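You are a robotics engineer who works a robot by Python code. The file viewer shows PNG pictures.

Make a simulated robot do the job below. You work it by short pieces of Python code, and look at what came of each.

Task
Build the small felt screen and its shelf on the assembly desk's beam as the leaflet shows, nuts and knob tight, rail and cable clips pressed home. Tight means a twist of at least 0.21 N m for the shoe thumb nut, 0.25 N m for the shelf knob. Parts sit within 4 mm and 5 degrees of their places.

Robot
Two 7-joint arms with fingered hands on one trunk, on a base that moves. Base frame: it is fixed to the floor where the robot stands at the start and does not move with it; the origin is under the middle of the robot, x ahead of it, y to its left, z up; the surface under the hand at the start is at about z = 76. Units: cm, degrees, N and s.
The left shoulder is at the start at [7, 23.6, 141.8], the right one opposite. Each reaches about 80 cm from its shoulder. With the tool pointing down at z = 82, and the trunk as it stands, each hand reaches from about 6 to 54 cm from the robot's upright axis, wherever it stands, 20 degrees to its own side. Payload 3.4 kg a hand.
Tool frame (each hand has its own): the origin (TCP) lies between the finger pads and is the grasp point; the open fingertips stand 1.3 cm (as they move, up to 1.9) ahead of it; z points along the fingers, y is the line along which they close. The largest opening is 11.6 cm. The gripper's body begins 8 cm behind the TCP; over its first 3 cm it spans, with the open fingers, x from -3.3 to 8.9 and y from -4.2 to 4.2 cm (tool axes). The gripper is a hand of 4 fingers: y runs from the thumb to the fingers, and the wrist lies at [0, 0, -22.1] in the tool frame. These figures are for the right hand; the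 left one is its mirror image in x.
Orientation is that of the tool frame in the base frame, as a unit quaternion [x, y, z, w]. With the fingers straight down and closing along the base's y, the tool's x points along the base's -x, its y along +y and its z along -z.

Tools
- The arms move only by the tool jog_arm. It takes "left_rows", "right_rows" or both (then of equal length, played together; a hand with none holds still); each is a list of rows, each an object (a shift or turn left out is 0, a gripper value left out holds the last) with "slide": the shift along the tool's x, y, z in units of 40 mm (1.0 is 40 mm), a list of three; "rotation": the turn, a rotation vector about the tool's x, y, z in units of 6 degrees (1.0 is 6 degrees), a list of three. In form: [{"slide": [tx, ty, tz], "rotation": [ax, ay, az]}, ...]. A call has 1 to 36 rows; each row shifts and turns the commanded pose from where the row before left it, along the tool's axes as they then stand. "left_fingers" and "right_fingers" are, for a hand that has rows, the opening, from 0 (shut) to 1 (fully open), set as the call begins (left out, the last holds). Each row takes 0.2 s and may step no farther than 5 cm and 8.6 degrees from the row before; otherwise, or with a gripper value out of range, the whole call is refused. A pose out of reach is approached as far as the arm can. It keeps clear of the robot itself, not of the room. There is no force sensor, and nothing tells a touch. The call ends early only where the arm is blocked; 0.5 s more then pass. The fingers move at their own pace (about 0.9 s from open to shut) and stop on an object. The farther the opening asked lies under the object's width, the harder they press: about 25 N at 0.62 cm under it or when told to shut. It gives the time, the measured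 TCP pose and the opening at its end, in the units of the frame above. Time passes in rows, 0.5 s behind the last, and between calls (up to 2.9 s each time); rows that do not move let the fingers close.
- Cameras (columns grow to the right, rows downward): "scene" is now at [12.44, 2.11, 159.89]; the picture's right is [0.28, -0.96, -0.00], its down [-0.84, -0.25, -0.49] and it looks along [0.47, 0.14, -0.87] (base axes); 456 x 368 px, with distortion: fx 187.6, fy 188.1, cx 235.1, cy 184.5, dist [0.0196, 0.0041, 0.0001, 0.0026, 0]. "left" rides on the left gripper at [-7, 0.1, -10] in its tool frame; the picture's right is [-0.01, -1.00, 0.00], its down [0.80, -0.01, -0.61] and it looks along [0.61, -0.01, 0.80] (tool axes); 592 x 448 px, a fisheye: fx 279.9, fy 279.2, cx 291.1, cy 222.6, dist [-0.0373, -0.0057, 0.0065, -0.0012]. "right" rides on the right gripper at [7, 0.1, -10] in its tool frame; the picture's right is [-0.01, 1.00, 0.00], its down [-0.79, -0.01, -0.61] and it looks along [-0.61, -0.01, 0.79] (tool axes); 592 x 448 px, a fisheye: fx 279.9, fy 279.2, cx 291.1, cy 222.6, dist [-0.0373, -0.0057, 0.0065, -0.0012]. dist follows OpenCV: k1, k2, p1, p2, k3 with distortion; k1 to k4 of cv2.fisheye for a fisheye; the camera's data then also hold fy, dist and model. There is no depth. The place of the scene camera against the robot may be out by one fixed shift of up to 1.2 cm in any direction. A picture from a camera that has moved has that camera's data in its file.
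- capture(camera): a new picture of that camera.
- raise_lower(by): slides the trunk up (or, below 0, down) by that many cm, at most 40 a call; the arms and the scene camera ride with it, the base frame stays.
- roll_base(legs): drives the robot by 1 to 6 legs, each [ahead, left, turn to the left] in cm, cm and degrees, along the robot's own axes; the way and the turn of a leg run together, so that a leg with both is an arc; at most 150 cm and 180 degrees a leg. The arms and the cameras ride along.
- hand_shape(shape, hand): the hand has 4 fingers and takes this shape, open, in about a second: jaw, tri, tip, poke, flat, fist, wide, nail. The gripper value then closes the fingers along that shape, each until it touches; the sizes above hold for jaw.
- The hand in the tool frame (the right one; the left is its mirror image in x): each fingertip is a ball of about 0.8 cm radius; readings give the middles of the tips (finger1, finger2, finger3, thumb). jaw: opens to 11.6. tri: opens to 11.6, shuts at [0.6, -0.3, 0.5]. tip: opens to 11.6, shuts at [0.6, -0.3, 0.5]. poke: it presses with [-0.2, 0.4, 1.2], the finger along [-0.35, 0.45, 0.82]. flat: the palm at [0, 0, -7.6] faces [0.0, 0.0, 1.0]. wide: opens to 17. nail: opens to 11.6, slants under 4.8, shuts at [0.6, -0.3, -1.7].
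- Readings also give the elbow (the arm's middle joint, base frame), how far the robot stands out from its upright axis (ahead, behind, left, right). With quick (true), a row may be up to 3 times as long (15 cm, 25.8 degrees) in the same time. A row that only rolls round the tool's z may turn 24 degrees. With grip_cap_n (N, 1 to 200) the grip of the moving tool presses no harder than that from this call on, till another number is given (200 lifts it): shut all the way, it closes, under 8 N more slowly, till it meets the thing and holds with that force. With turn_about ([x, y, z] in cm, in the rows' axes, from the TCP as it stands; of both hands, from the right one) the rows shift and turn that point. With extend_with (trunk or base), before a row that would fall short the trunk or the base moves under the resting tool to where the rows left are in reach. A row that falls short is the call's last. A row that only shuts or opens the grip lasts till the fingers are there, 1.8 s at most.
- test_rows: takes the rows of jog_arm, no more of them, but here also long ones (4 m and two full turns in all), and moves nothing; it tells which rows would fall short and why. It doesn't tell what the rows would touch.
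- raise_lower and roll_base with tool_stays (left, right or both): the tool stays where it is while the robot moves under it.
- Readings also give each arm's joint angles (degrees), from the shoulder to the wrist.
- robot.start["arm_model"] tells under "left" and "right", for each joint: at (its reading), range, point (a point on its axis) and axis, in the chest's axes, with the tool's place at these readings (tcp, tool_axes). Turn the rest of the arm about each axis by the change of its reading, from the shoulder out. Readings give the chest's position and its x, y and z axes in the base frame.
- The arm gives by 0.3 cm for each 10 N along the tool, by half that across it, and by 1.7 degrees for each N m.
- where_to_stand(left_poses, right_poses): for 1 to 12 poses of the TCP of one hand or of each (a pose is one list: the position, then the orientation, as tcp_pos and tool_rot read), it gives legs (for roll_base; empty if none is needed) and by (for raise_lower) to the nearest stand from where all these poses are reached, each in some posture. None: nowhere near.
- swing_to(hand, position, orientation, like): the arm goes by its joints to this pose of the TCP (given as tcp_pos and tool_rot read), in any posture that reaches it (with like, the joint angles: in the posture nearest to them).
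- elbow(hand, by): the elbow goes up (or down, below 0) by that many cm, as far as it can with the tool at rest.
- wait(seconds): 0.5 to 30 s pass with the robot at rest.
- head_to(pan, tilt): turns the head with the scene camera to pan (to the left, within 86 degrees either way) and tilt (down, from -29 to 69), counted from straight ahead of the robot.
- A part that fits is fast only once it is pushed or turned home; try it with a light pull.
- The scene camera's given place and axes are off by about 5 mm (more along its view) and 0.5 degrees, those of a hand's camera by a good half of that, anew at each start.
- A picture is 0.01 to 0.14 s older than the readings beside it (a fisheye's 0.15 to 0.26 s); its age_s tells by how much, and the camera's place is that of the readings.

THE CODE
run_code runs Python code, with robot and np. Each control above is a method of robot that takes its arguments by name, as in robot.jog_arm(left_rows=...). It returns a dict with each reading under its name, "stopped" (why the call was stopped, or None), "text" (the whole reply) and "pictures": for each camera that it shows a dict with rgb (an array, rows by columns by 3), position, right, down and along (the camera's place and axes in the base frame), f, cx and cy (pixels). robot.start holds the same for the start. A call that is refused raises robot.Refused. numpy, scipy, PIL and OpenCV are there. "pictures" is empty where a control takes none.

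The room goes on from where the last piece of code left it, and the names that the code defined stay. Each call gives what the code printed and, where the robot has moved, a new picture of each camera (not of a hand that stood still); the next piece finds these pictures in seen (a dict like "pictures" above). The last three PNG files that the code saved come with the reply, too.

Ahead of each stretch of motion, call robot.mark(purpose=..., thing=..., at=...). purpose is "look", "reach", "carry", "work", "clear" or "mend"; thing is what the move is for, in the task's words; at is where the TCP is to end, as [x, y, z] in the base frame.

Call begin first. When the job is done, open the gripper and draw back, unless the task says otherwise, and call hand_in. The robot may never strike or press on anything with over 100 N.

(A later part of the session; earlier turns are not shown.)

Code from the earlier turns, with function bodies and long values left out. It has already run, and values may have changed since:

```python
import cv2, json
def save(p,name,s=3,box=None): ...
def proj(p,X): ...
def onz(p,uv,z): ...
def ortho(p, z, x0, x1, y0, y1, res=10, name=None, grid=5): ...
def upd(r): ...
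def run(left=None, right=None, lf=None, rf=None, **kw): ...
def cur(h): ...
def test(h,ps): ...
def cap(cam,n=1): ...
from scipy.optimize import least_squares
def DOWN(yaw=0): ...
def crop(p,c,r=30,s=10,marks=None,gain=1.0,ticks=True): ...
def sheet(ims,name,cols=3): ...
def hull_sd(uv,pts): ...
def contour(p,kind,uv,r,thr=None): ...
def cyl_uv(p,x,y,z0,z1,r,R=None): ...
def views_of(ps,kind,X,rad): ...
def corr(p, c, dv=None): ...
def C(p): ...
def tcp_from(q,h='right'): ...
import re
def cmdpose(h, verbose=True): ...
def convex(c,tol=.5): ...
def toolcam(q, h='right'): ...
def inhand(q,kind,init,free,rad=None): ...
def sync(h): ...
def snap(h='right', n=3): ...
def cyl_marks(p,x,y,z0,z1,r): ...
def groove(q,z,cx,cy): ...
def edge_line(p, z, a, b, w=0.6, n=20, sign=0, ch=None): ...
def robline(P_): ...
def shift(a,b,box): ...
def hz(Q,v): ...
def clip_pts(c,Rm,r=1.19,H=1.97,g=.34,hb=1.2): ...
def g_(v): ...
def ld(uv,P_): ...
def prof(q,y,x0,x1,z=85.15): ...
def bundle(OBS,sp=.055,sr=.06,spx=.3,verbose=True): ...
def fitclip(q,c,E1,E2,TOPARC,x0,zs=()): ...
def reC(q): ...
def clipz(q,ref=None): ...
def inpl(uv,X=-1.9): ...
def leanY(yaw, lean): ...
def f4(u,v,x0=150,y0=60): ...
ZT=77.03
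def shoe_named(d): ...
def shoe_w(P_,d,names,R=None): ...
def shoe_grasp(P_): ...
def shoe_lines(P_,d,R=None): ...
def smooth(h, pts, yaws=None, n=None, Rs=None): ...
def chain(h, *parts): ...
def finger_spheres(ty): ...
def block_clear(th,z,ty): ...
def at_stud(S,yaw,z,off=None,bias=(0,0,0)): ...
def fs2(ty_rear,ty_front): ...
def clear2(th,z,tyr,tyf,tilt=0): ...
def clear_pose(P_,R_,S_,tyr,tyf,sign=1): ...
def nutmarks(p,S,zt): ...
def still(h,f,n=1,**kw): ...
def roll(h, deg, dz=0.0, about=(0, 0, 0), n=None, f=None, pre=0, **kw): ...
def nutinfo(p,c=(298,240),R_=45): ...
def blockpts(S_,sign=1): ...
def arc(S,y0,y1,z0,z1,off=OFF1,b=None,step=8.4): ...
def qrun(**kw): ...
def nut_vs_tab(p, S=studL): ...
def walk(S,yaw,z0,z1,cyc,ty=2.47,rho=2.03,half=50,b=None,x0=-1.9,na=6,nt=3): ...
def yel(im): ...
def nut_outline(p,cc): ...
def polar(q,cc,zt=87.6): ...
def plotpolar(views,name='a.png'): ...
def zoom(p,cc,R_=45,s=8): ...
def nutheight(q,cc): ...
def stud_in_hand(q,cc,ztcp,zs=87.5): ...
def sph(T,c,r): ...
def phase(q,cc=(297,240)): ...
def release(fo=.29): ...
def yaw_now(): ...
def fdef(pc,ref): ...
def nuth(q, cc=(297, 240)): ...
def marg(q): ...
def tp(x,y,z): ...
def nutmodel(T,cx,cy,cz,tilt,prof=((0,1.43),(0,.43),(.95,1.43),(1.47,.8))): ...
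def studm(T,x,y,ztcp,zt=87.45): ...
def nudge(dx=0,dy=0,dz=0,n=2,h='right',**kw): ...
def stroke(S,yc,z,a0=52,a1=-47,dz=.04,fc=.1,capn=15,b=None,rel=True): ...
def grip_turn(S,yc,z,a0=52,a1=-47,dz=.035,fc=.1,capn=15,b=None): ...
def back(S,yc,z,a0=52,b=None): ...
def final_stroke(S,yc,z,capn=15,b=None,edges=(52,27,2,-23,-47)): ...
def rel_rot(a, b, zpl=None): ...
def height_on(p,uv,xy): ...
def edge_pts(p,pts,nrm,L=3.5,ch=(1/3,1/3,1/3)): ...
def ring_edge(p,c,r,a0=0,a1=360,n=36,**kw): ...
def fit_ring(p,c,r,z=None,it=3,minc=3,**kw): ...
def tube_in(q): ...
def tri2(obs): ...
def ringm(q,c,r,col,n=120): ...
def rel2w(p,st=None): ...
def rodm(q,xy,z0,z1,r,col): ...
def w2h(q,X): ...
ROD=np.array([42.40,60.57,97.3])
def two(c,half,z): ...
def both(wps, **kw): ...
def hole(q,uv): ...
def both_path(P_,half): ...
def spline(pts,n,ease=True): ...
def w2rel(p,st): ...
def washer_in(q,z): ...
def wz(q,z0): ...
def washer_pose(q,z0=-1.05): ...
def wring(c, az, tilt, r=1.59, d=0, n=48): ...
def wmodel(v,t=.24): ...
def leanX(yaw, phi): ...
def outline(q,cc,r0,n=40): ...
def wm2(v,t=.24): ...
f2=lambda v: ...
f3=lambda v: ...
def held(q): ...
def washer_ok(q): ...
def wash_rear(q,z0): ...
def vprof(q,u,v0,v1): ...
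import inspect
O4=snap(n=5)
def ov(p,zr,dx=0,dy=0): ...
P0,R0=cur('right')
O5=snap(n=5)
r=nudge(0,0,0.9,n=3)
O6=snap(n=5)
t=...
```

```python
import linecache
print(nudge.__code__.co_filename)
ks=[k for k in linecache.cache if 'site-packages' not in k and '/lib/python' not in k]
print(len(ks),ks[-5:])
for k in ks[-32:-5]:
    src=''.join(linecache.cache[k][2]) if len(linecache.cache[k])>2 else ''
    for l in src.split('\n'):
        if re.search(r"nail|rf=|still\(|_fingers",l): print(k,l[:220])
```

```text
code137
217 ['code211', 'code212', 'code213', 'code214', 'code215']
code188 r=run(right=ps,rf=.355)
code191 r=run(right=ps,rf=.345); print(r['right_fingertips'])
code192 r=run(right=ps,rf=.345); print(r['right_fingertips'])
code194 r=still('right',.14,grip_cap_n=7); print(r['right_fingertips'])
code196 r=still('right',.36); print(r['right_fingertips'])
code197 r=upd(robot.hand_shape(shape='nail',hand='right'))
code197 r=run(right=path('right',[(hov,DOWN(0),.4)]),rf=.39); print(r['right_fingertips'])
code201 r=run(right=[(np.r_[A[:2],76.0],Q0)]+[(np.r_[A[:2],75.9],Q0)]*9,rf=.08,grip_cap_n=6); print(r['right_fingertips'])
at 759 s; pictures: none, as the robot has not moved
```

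```python
S0=cap('scene',5)
ims=[]
for n in ['N10','N11','pL2','K1']:
    p=globals()[n]; ims.append(ortho(p,80.0,46,72,-20,6,res=20))
ims.append(ortho(S0,80.0,46,72,-20,6,res=20))
sheet(ims,'kn1.png',3)
allp=[k for k,v in globals().items() if isinstance(v,dict) and 'rgb' in v and 'position' in v]
for k in allp:
    p=globals()[k]; d=np.array([57,-5,79.6])-p['position']; c=d@np.array(p['along'])/np.linalg.norm(d)
    uv=proj(p,[57,-5,79.6])
    if c>.5 and np.linalg.norm(d)<45 and 0<uv[0]<592 and 0<uv[1]<380: print(k,np.round(p['position'],1),round(np.linalg.norm(d),1),uv.round(0))
```

```text
R2 [ 49.8  -4.1 116.6] 37.7 [271.  93.]
R3 [ 50.   -4.1 103.6] 25.0 [262. 118.]
R4 [59.4  6.  95. ] 19.1 [259. 213.]
R5 [60.   8.1 88.9] 16.3 [249. 306.]
R6 [60.3  8.6 88.8] 16.7 [246. 312.]
Rg [60.3  8.5 88.8] 16.7 [245. 312.]
R7 [60.3  8.5 93.9] 19.9 [252. 254.]
A1 [ 41.2  19.9 103. ] 37.7 [423. 261.]
A2 [37.9 24.6 99.4] 40.4 [441. 301.]
A3 [37.6 26.5 97.4] 41.0 [430. 324.]
A4 [37.6 26.4 96.9] 40.8 [432. 327.]
A5 [37.6 26.5 96.7] 40.8 [432. 328.]
A6 [37.6 26.5 97. ] 40.9 [431. 327.]
A7 [37.6 26.4 97.4] 41.0 [430. 325.]
A8 [37.6 26.4 99.3] 41.8 [427. 314.]
A9 [37.6 26.4 99.3] 41.8 [427. 314.]
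B6 [29.  18.6 98.8] 41.4 [139. 297.]
B7 [29.  18.5 97.8] 40.8 [138. 302.]
B8 [29.5 20.7 98.7] 42.2 [158. 290.]
B9 [29.7 20.8 97.7] 41.6 [164. 306.]
B10 [29.8 20.8 97.3] 41.5 [163. 307.]
B11 [29.8 20.5 99.1] 42.1 [169. 300.]
B12 [30.  22.  97.6] 42.2 [182. 301.]
B13 [30.  22.1 97.6] 42.2 [181. 301.]
B14 [30.1 21.7 97.3] 41.8 [182. 304.]
B15 [30.1 21.7 97. ] 41.7 [180. 305.]
B16 [30.  21.8 96.8] 41.7 [181. 304.]
B17 [29.8 21.9 96.5] 41.9 [182. 304.]
B18 [30.1 21.7 97.1] 41.8 [181. 305.]
B19 [30.  21.8 96.7] 41.7 [180. 306.]
B20 [30.  21.8 96.5] 41.6 [180. 307.]
B21 [29.9 21.7 96.7] 41.7 [179. 307.]
B22 [30.  21.6 97. ] 41.7 [181. 305.]
B23 [ 33.9  17.3 104. ] 40.3 [241. 295.]
R2c [ 49.9  -4.4 116.5] 37.6 [274.  93.]
R3c [ 50.1  -4.4 103.5] 24.9 [265. 117.]
R4c [59.   5.9 95. ] 19.0 [264. 213.]
D1 [74.4 -8.6 98.9] 26.2 [81. 94.]
Dr [74.7 -8.6 98.9] 26.4 [79. 94.]
D4 [74.4 -8.8 99.4] 26.6 [83. 91.]
B6c [29.  18.4 98.8] 41.3 [139. 298.]
B10c [29.8 20.6 97.3] 41.4 [163. 308.]
A1c [ 41.   19.9 103. ] 37.7 [423. 261.]
A6c [37.5 26.5 97. ] 40.9 [432. 327.]
E4_ [ 41.3  -2.1 103.1] 28.4 [115.  47.]
E5_ [ 40.2  -2.3 102. ] 28.1 [103.  55.]
E6_ [40.2 -2.5 99.8] 26.4 [89. 61.]
E7_ [40.2 -2.4 99.2] 26.0 [85. 61.]
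E8_ [40.2 -2.5 99. ] 25.8 [84. 62.]
F1 [70.8 -2.6 95.5] 21.2 [126. 167.]
F2 [ 61.7   8.8 103.3] 27.8 [285. 194.]
G4 [69.8 -6.6 92.6] 18.3 [66. 80.]
po [ 40.  -10.2  96.9] 24.8 [ 87. 152.]
pc [37.8 -9.5 96.9] 26.2 [100. 196.]
H2 [ 48.  -14.8  94. ] 19.6 [438. 198.]
H3 [ 47.9 -14.6  88.6] 16.0 [471. 254.]
H4 [ 47.8 -14.7  88.5] 16.1 [472. 257.]
H5 [ 47.9 -14.6  90.8] 17.4 [455. 229.]
H6 [ 46.4  -8.  101.5] 24.5 [163.   5.]
H8 [46.3 -8.  98.6] 22.0 [145.   2.]
H9 [46.4 -8.4 98.5] 21.9 [143.   6.]
H10 [46.5 -8.5 98.2] 21.7 [141.   8.]
H11 [46.6 -8.6 97.9] 21.4 [140.  10.]
H12 [46.6 -8.6 97.9] 21.4 [140.  10.]
pW3 [ 39.8 -11.6  97.4] 25.6 [ 93. 167.]
pL0 [37.8 -9.5 96.9] 26.2 [100. 196.]
pL1 [36.3 -8.7 96.8] 27.2 [116. 224.]
pL2 [36.2 -8.6 97. ] 27.3 [117. 227.]
at 759 s; pictures: kn1.png
```

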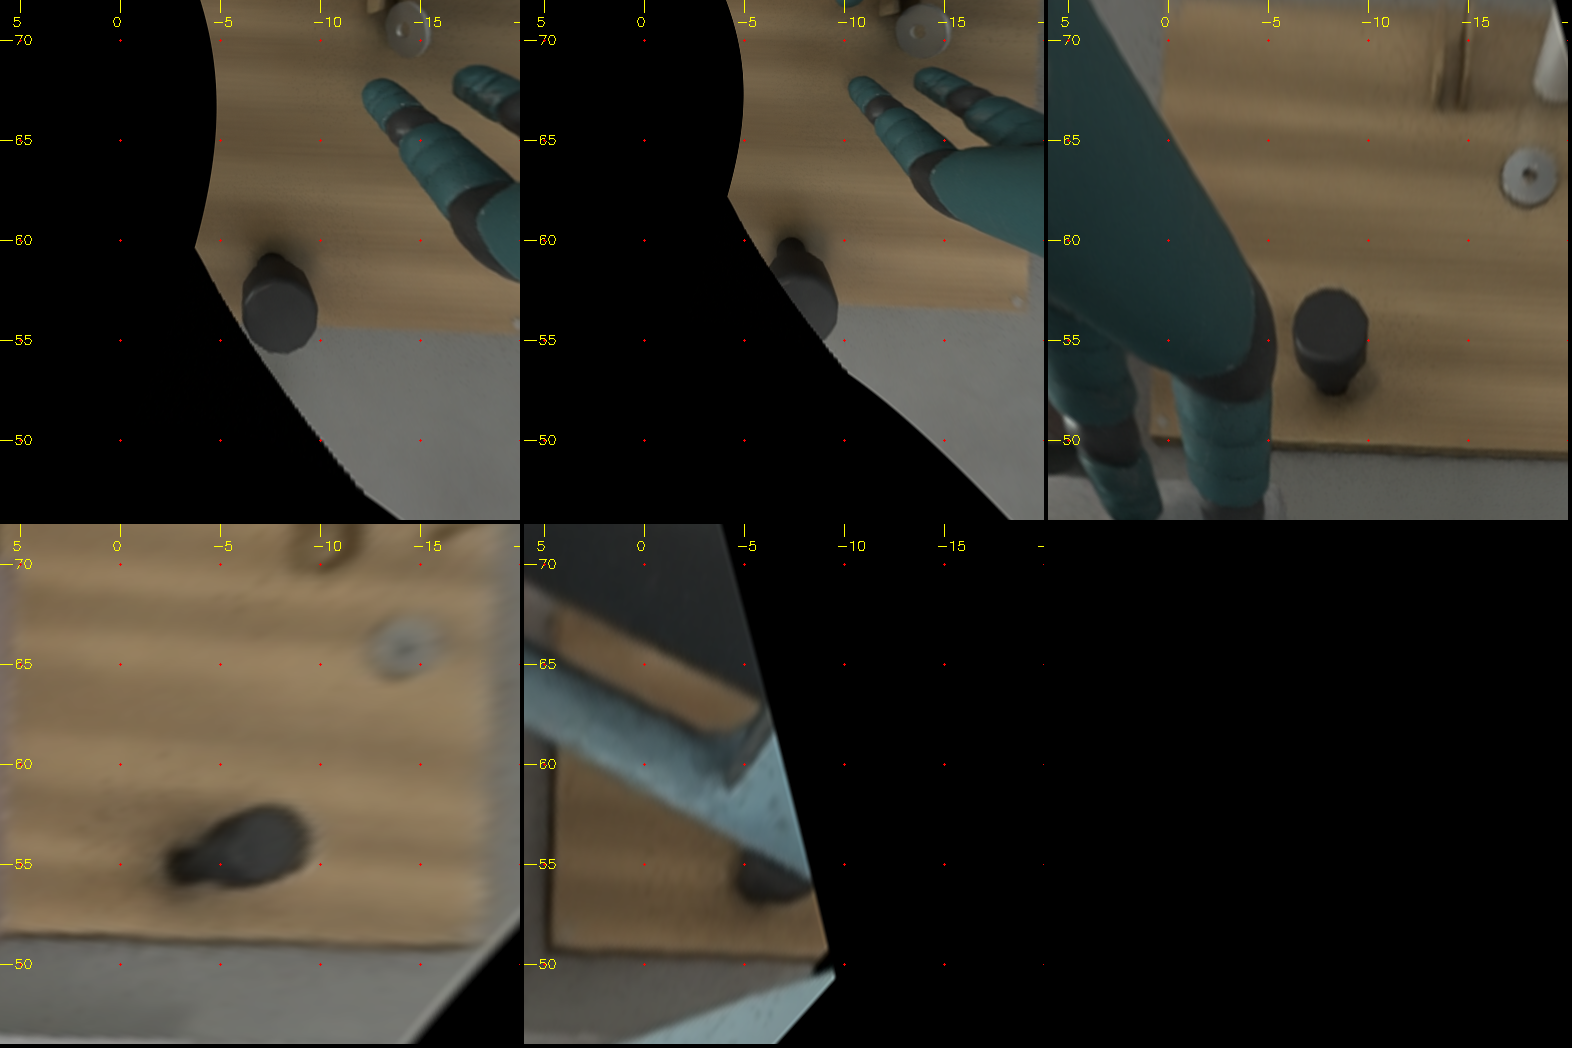

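```python
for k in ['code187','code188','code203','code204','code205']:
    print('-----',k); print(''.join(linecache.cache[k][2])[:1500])
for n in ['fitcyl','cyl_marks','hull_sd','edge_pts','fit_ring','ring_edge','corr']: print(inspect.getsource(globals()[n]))
ims=[]
for n in ['R3c','R4c','F1','F2','G4','H2','H3','pL2','N10']:
    p=globals()[n]; c=proj(p,[55.9,-8,78.8]); ims.append(crop(p,c,48,5,gain=1.8))
sheet(ims,'kn2.png',3)
```

```text
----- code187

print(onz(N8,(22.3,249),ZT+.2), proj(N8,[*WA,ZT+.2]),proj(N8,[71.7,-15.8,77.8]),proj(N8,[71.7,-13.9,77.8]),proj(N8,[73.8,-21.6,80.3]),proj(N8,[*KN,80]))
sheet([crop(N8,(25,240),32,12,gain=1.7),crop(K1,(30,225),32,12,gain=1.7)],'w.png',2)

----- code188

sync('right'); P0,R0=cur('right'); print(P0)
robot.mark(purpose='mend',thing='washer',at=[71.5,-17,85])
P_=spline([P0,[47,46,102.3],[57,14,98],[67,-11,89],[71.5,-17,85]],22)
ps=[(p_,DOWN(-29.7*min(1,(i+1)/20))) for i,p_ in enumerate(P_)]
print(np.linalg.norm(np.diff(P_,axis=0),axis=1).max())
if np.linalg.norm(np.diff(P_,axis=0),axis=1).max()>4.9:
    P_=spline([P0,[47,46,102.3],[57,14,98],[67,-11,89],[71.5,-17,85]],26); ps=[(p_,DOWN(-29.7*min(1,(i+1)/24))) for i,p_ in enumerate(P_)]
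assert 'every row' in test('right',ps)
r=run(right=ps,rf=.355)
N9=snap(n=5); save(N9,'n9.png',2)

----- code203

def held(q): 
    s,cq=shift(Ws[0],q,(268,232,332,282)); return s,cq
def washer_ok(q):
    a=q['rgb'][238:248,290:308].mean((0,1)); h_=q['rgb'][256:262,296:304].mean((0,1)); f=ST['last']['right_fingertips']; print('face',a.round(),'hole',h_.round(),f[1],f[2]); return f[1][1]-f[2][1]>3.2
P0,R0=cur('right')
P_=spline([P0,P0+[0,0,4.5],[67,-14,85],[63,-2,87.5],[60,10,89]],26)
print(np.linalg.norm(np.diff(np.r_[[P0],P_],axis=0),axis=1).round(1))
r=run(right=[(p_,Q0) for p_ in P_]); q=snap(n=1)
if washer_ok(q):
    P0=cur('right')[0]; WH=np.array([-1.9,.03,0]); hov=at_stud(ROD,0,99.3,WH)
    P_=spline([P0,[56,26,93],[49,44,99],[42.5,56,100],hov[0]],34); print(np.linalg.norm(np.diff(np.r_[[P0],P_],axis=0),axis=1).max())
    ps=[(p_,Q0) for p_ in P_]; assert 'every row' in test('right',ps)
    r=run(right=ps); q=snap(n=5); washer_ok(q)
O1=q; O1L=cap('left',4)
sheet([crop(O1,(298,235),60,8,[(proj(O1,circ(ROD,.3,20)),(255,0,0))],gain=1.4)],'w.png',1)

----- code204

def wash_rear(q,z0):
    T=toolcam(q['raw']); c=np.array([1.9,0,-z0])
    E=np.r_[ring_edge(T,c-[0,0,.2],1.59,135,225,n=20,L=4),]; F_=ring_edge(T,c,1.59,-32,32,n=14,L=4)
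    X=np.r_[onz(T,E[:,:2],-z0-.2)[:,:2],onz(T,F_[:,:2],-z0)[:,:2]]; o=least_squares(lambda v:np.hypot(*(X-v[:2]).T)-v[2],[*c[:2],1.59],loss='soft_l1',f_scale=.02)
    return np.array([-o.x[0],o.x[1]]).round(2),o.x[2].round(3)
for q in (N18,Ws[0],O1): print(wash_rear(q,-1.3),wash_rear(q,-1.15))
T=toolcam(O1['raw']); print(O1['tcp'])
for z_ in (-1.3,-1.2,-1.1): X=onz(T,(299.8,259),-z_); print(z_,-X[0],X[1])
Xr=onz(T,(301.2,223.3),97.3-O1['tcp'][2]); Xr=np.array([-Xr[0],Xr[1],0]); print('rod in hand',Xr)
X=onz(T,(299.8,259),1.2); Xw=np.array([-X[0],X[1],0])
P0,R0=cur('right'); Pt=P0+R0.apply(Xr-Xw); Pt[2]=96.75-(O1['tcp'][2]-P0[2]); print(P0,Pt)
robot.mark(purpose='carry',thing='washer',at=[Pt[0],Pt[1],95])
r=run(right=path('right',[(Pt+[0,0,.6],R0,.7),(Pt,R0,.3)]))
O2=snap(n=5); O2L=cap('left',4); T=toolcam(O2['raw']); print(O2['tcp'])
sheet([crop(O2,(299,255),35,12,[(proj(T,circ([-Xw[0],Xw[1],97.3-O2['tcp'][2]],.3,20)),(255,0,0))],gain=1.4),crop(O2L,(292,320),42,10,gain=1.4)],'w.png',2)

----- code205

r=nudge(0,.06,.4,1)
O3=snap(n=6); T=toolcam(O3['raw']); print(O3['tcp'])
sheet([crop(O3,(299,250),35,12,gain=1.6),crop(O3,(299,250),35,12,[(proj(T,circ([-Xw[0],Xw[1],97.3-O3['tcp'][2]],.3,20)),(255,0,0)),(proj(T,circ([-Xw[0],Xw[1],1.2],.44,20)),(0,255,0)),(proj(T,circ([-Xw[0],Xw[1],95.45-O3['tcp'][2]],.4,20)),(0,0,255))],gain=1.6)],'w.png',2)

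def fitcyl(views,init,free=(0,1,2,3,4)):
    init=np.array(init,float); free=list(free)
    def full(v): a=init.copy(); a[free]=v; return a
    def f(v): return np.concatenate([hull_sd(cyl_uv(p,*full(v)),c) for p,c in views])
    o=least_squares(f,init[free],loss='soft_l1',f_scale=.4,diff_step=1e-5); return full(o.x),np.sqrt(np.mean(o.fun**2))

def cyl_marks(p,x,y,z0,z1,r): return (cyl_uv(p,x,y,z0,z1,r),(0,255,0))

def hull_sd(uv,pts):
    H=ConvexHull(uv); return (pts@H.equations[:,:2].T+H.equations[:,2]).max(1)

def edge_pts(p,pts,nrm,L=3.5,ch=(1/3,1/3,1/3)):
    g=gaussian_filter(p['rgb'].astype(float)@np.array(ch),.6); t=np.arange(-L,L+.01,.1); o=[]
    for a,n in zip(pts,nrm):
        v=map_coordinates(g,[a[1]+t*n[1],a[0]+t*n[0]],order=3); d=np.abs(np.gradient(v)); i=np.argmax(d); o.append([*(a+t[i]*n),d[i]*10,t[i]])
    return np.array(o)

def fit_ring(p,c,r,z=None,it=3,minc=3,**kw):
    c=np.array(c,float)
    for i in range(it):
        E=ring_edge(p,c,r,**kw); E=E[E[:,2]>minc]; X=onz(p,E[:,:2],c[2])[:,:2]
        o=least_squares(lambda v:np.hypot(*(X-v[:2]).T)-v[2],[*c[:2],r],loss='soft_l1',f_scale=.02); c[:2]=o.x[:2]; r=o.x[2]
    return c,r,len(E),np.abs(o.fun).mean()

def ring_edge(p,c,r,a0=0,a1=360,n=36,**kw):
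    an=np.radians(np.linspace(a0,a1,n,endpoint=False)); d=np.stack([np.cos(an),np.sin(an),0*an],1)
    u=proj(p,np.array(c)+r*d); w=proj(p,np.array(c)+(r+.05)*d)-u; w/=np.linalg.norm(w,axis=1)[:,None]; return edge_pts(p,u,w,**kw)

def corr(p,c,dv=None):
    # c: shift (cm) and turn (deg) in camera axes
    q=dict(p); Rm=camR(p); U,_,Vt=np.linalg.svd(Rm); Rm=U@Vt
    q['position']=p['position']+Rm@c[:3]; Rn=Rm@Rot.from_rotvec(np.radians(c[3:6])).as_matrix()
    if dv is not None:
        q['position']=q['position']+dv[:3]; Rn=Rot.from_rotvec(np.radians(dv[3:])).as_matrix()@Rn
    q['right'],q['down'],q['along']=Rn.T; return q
at 759 s; pictures: kn2.png
```

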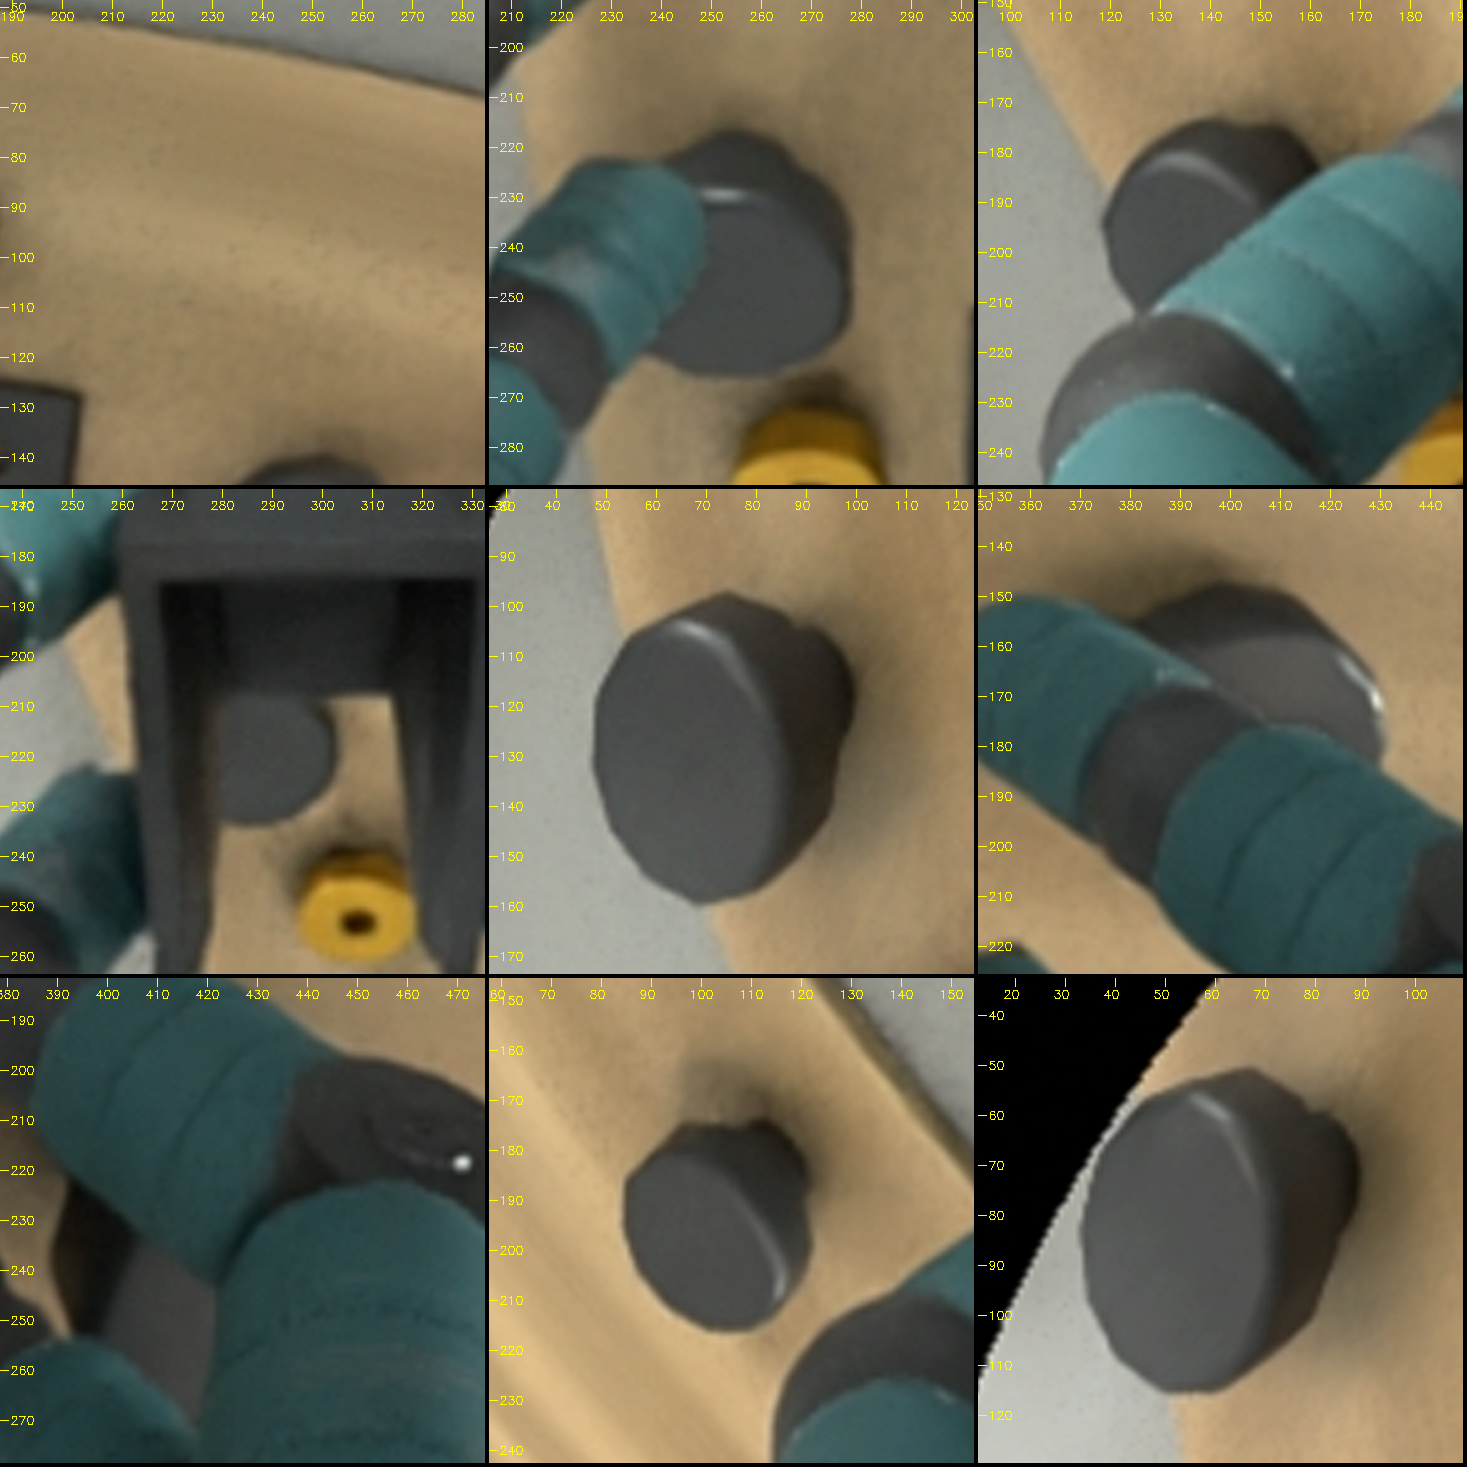

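```python
def sil(p,c,r=42,thr=None,keep=None):
    s=6; im=crop(p,c,r,s,ticks=False).astype(float); x0,y0=int(round(c[0]))-r,int(round(c[1]))-r
    R_,G_,B_=im[...,0],im[...,1],im[...,2]
    m=((R_<(thr or 62))&(R_-B_<17)&(G_-R_<8)).astype(np.uint8)
    n,l,st,ce=cv2.connectedComponentsWithStats(m); k=l[r*s,r*s]; m=(l==k).astype(np.uint8)
    cs=max(cv2.findContours(m,cv2.RETR_EXTERNAL,cv2.CHAIN_APPROX_NONE)[0],key=len)[::8,0].astype(float)
    return np.c_[x0+(cs[:,0]+.5)/s-.5,y0+(cs[:,1]+.5)/s-.5]
def knob_sd(p,pts,v):
    x,y,z0,z1,r,rs,zb=v
    return np.minimum(hull_sd(cyl_uv(p,x,y,z0,z1,r),pts),hull_sd(cyl_uv(p,x,y,zb,z0,rs),pts))
V=[]
for n in ['G4','pL2','N10']:
    p=globals()[n]; c=proj(p,[55.9,-8,79.2]); V.append((p,sil(p,c,thr=68)))
def f(v):
    return np.concatenate([knob_sd(p,c,[v[0]+(v[6+2*(i-1)] if i else 0),v[1]+(v[7+2*(i-1)] if i else 0),*v[2:6],ZT]) for i,(p,c) in enumerate(V)]+[v[6:]*10])
o=least_squares(f,[55.9,-8,78.8,79.9,1.9,.9,0,0,0,0],loss='soft_l1',f_scale=.5,diff_step=1e-5); v=o.x; print(v.round(2),np.abs(o.fun).mean())
ims=[]
for i,(p,c) in enumerate(V):
    x=v[0]+(v[6+2*(i-1)] if i else 0);y=v[1]+(v[7+2*(i-1)] if i else 0)
    ims.append(crop(p,proj(p,[x,y,79]),40,7,[(c,(255,0,0)),cyl_marks(p,x,y,v[2],v[3],v[4]),cyl_marks(p,x,y,ZT,v[2],v[5])],gain=1.8))
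sheet(ims,'kn3.png',3)
```

```text
[55.79 -8.12 78.51 79.75  1.91  1.09  0.16  0.02  0.18  0.06] 0.4980427594276558
at 759 s; pictures: kn3.png
```

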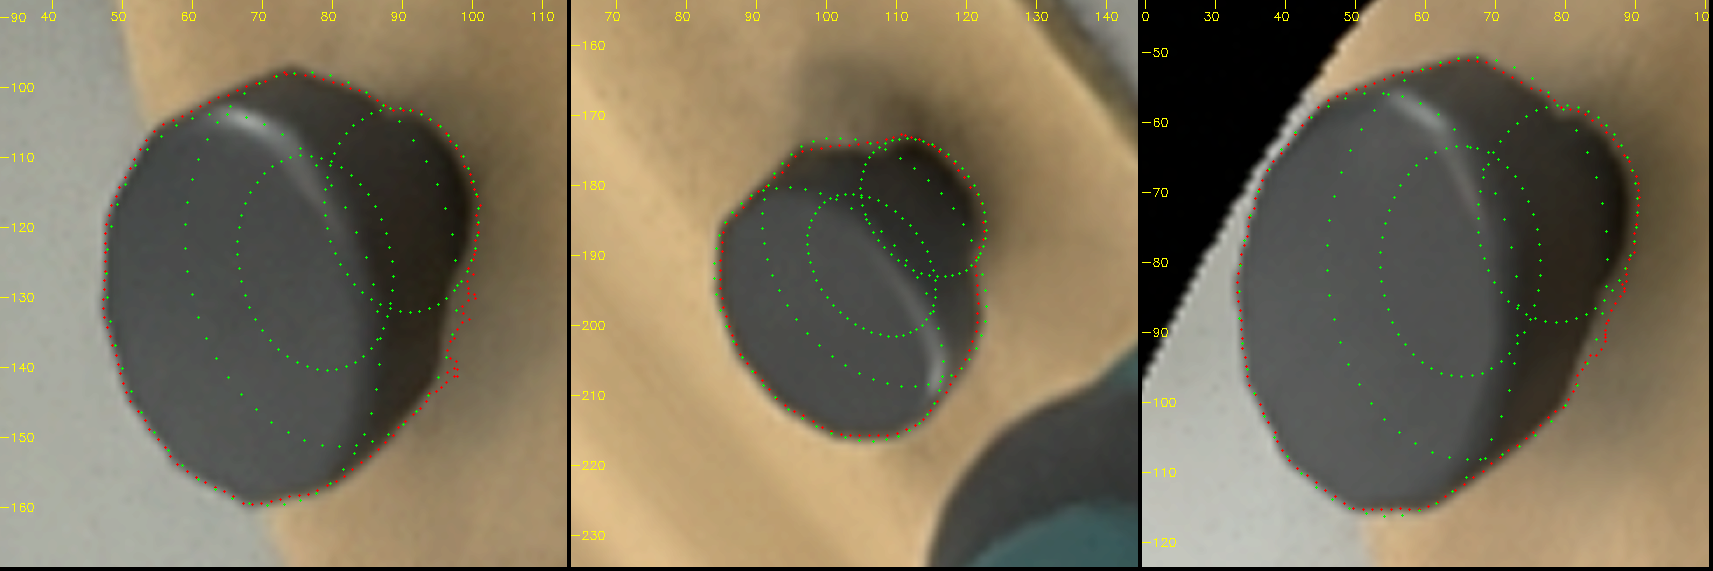

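```python
KN=np.array([55.92,-8.08]); RODC=cur('right')[0][:2]+np.array([1.76,0.05]); print(RODC)
P0,R0=cur('right')
robot.mark(purpose='clear',thing='washer',at=[P0[0],P0[1],101])
r=still('right',.37); print(r['right_fingertips'])
f=r['right_fingertips']
if f[1][1]-f[2][1]>4.6:
    r=run(right=[(P0+[0,0,z],R0) for z in (.6,2,4,6)])
O7=snap(n=4)
sheet([crop(O7,proj(O7,[*ROD[:2],96.3]),45,9,gain=1.3)],'o7.png',1)
```

```text
[42.65 60.86]
[[1.89, 2.7, -1.49], [-1.91, 2.63, -1.5], [-1.86, -2.7, -1.48], [1.85, -2.75, -1.49]]
right at [ 40.32  60.5  100.97] err [-0.57 -0.31  0.16] roterr [ 0.11 -0.11  0.34] w 4.21 q [80.8, -13.5, -80.3, 72.3, 77.4, -98.2, 22.3]
at 761 s; pictures: scene, right, o7.png
```

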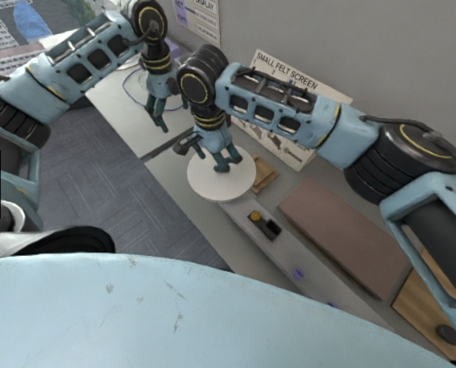

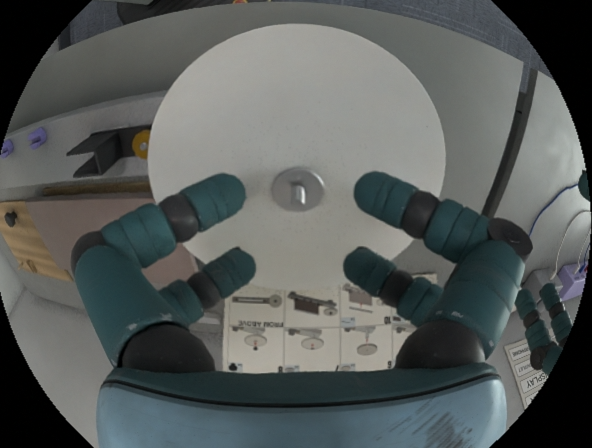

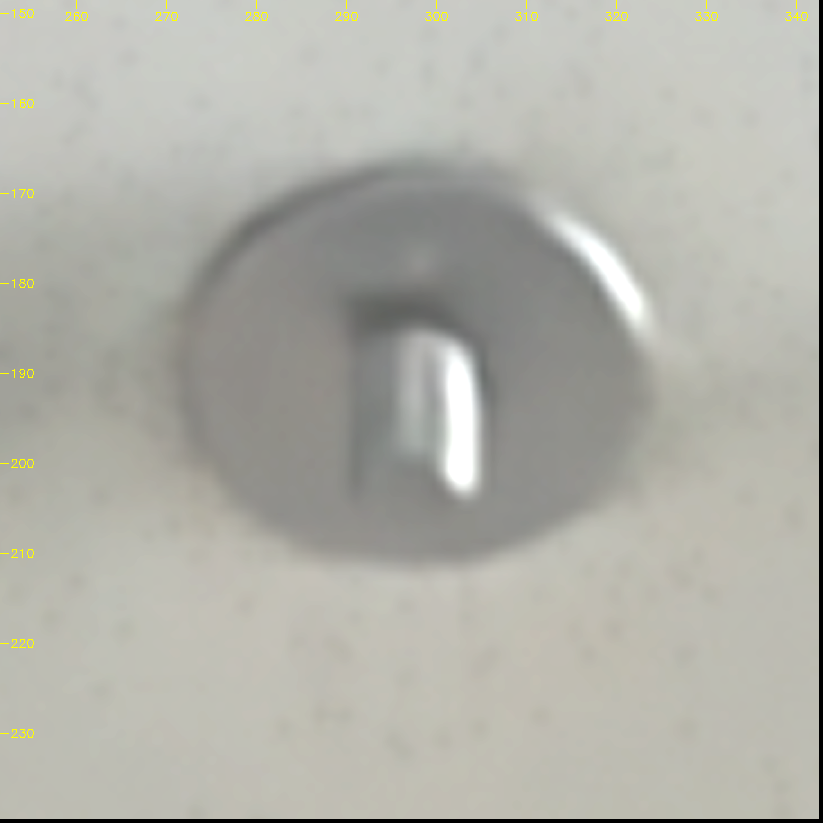

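```python
robot.mark(purpose='reach',thing='shelf knob',at=[KN[0],KN[1],79.65])
r=upd(robot.hand_shape(shape='jaw',hand='right'))
sync('right'); P0,R0=cur('right'); print(P0)
P_=spline([P0,[46,46,101.5],[53,18,96],[55.8,-3,88.5],[KN[0],KN[1],84.5]],24)
print(np.linalg.norm(np.diff(P_,axis=0),axis=1).max())
ps=[(p_,DOWN(60*min(1,(i+1)/22))) for i,p_ in enumerate(P_)]
assert 'every row' in test('right',ps)
r=run(right=ps,rf=.45,grip_cap_n=15); print(r['right_fingertips'])
Q1=snap(n=5); save(Q1,'q1.png',2)
```

```text
[ 40.41  60.62 101.01]
4.00585522907877
24 every row is in reach
right at [56.24 -7.82 84.31] err [ 0.32  0.26 -0.19] roterr [ 0.27 -0.24  0.  ] w 5.19 q [54.8, 117.1, -100.8, 116.3, 85.6, -44.7, -122.2]
[[1.9, 3.35, 0.57], [-1.9, 3.34, 0.51], [-1.93, -3.42, 0.55], [1.89, -3.44, 0.34]]
at 768 s; pictures: scene, right, q1.png
```

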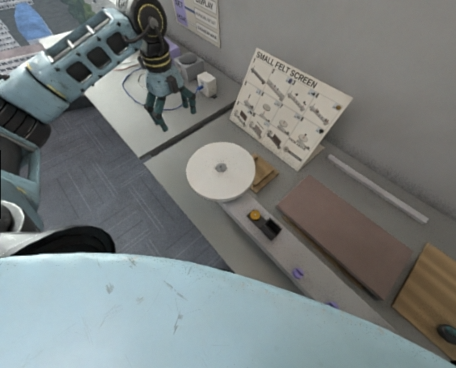

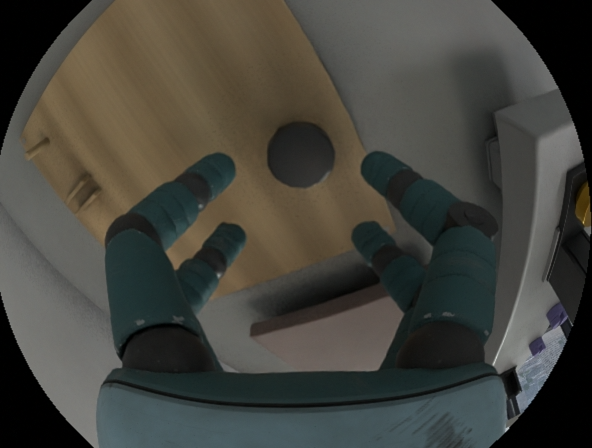

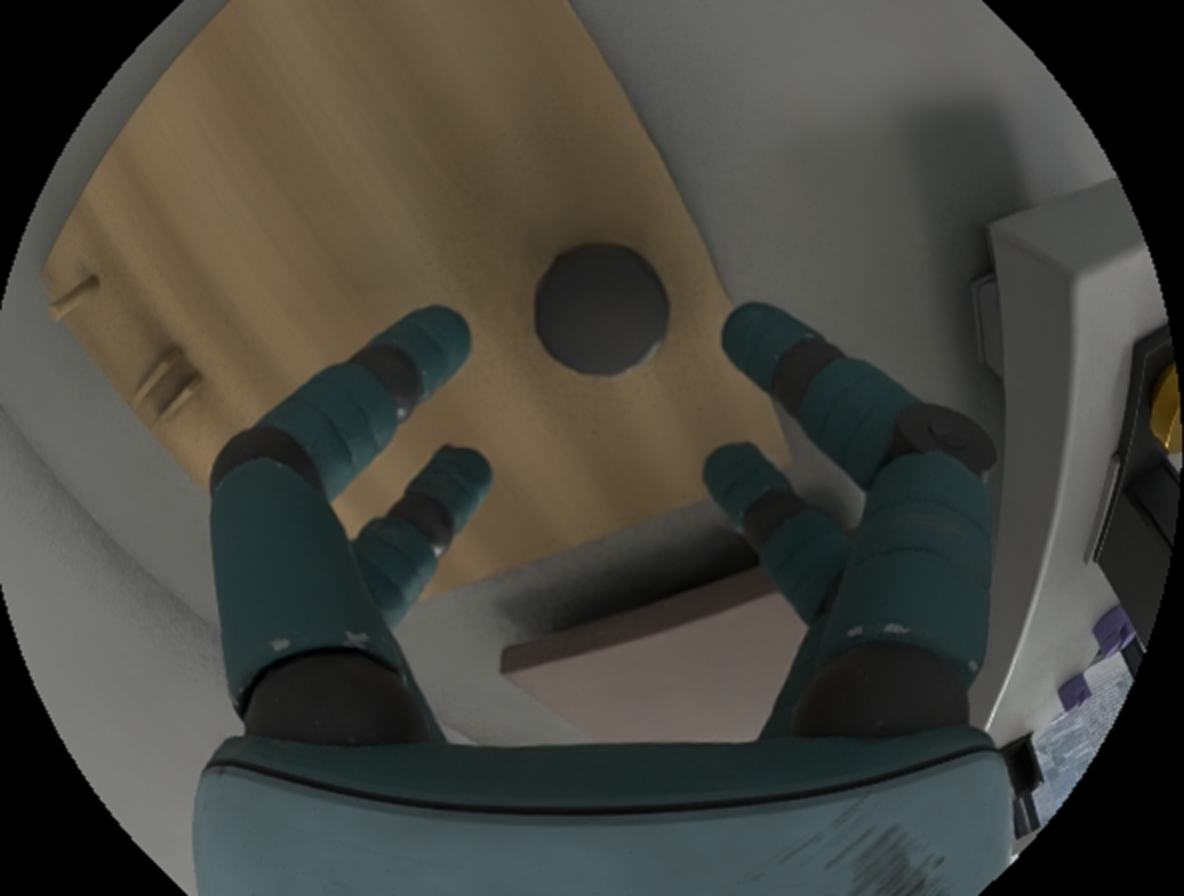

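```python
T=toolcam(Q1['raw']); tz=Q1['tcp'][2]; print(Q1['tcp'])
c=sil(Q1,(301,155),r=42,thr=66)
def f(v): return hull_sd(cyl_uv(T,v[0],v[1],78.55-tz,v[3]-tz,v[2]),c)
o=least_squares(lambda v:f([*v,79.8]),[0,0,1.9],loss='soft_l1',f_scale=.5,diff_step=None); v=o.x; print(v.round(3),np.abs(o.fun).mean())
print('world',Q1['tcp']+Q1['R'].apply([-v[0],v[1],0]))
sheet([crop(Q1,(301,155),45,9,[(c,(255,0,0)),cyl_marks(T,v[0],v[1],78.55-tz,79.8-tz,v[2])],gain=2)],'q1b.png',1)
X=onz(T,c,79.75-tz)[:,:2]-v[:2]; a=np.degrees(np.arctan2(X[:,1],X[:,0])); rr=np.hypot(*X.T); k=np.abs(a)<75
print(np.c_[a[k],rr[k]][np.argsort(a[k])].round(2)[::2].tolist())
```

```text
[56.28 -7.84 84.33]
[-0.46  0.21  1.9 ] 0.5662371959976091
world [55.87 -8.14 84.32]
[[-73.22, 1.93], [-67.8, 1.91], [-62.0, 1.92], [-56.32, 1.92], [-50.33, 1.94], [-44.47, 1.93], [-38.97, 1.92], [-33.62, 1.91], [-28.17, 1.92], [-22.87, 1.92], [-17.73, 1.93], [-12.89, 1.93], [-8.13, 1.91], [-3.32, 1.91], [1.48, 1.91], [6.22, 1.93], [11.07, 1.92], [16.01, 1.91], [21.66, 1.86], [27.42, 1.83], [32.55, 1.86], [38.88, 1.82], [45.61, 1.78], [52.27, 1.76], [59.08, 1.75], [64.8, 1.83], [68.23, 1.95], [73.58, 1.94]]
at 768 s; pictures: q1b.png
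```

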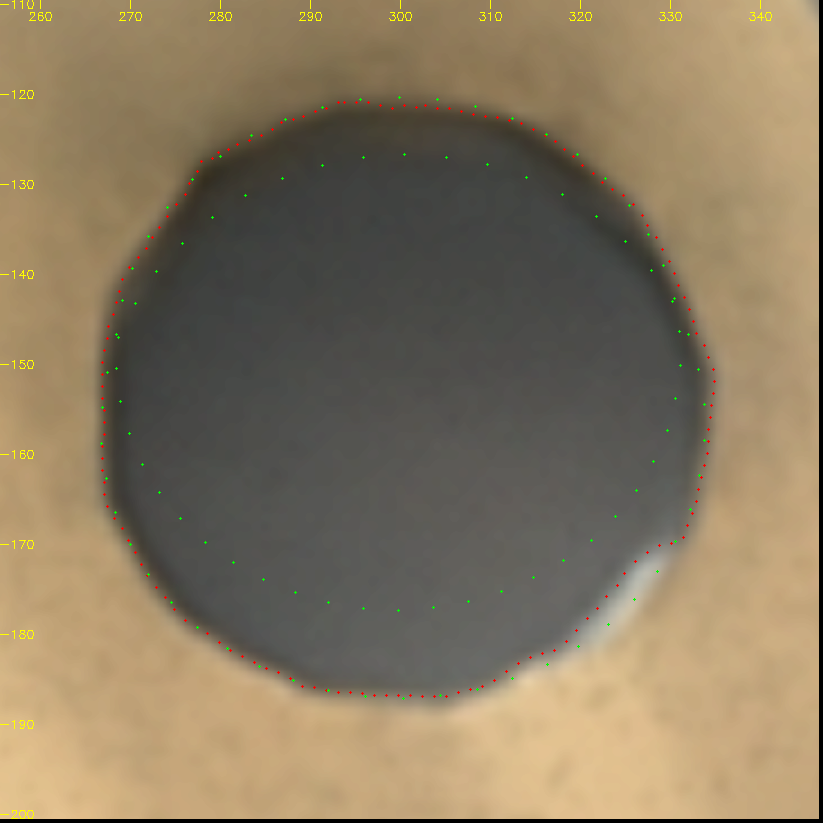

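```python
P0,R0=cur('right'); Pt=P0+R0.apply([.45,.22,0]); Pt[2]=79.68-(Q1['tcp'][2]-P0[2])
r=run(right=[(np.r_[P0[:2]+(Pt-P0)[:2]*a,P0[2]+(Pt[2]-P0[2])*b],R0) for a,b in ((.6,.3),(1,.65),(1,.9),(1,1))],rf=.36)
Q2=snap(n=3); print(Q2['tcp'],r['right_fingertips'])
T=toolcam(Q2['raw']); tz=Q2['tcp'][2]
sheet([crop(Q2,(299,205),75,6,[cyl_marks(T,0,0,78.55-tz,79.8-tz,1.92)],gain=2)],'q2.png',1)
```

```text
right at [55.89 -8.13 79.69] err [ 0.39  0.23 -0.16] roterr [ 0.27 -0.24  0.26] w 4.09 q [52.7, 109.9, -106.3, 110.6, 82.8, -37.0, -119.4]
[55.99 -8.09 79.7 ] [[1.86, 2.86, 0.54], [-1.94, 2.88, 0.43], [-1.84, -2.83, 0.47], [1.9, -2.93, 0.49]]
at 770 s; pictures: scene, right, q2.png
```

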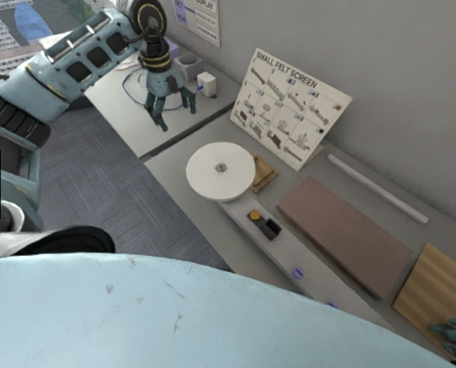

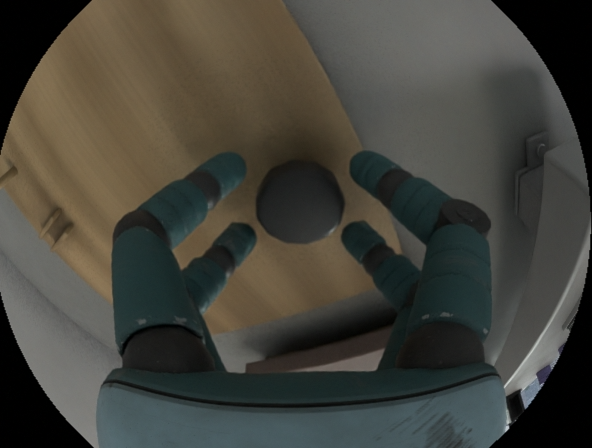

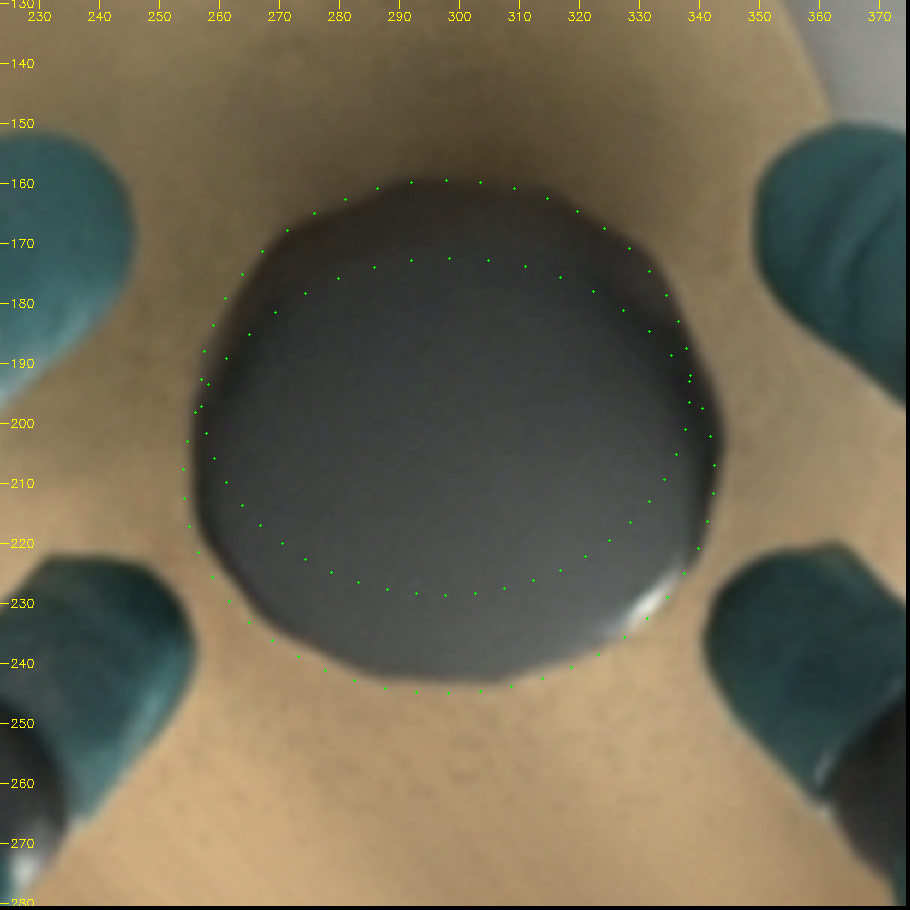

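```python
r=still('right',.08,grip_cap_n=12); print(r['right_fingertips'],r['right_width'],r['right_tcp_pos'])
Q3=snap(n=3); T=toolcam(Q3['raw']); tz=Q3['tcp'][2]
sheet([crop(Q3,(299,205),75,6,[cyl_marks(T,0,0,78.55-tz,79.8-tz,1.92)],gain=2)],'q3.png',1)
```

```text
[[1.82, 1.46, 0.26], [-1.88, 1.5, 0.46], [-1.9, -1.64, 0.4], [1.89, -1.13, 0.36]] 1.85 [55.86, -8.13, 79.64]
at 771 s; pictures: scene, right, q3.png
```

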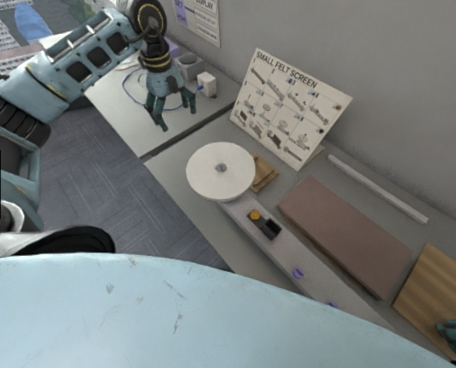

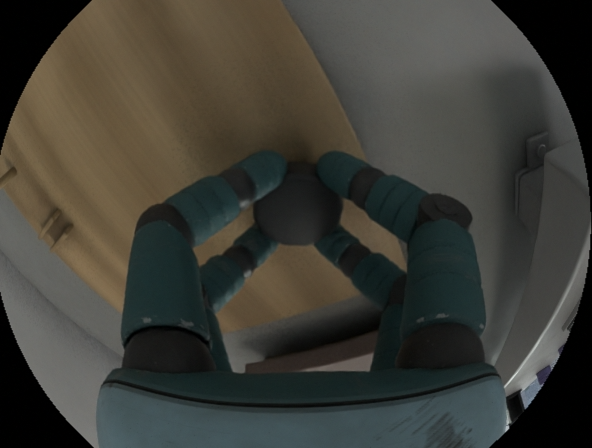

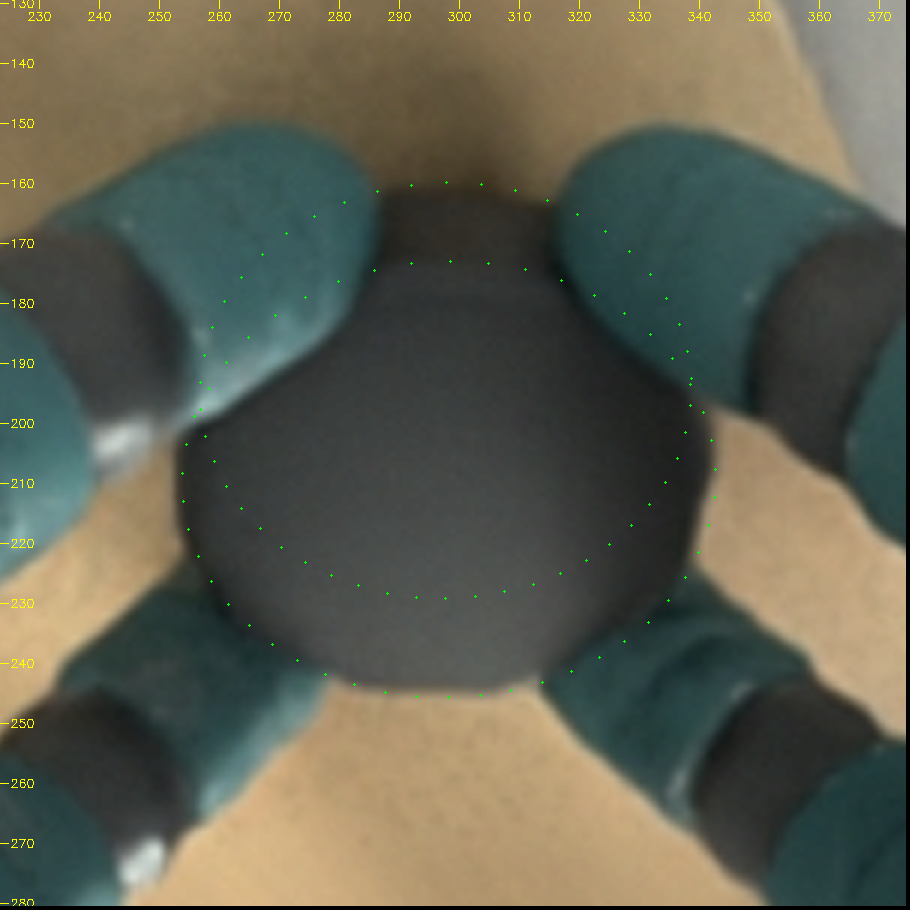

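```python
robot.mark(purpose='carry',thing='shelf knob',at=[42.4,60.57,100.5])
P0,R0=cur('right')
r=run(right=[(P0,R0)]*3+[(P0+[0,0,z],R0) for z in (.4,1.2,2.4,4)],rf=0.0); print(r['right_fingertips'])
Q4=snap(n=4); T=toolcam(Q4['raw'])
sheet([crop(Q4,(299,205),75,6,[cyl_marks(T,0,0,78.55-tz,79.8-tz,1.92),cyl_marks(T,0,0,ZT-tz,ZT-tz,1.05)],gain=2)],'q4.png',1)
```

```text
right at [55.95 -8.17 83.57] err [ 0.45  0.19 -0.28] roterr [ 0.17 -0.3   0.26] w 1.84 q [57.3, 116.0, -104.8, 115.0, 83.9, -43.5, -122.0]
[[1.82, 1.46, 0.26], [-1.89, 1.36, 0.31], [-1.9, -1.64, 0.4], [1.87, -1.27, 0.29]]
at 773 s; pictures: scene, right, q4.png
```

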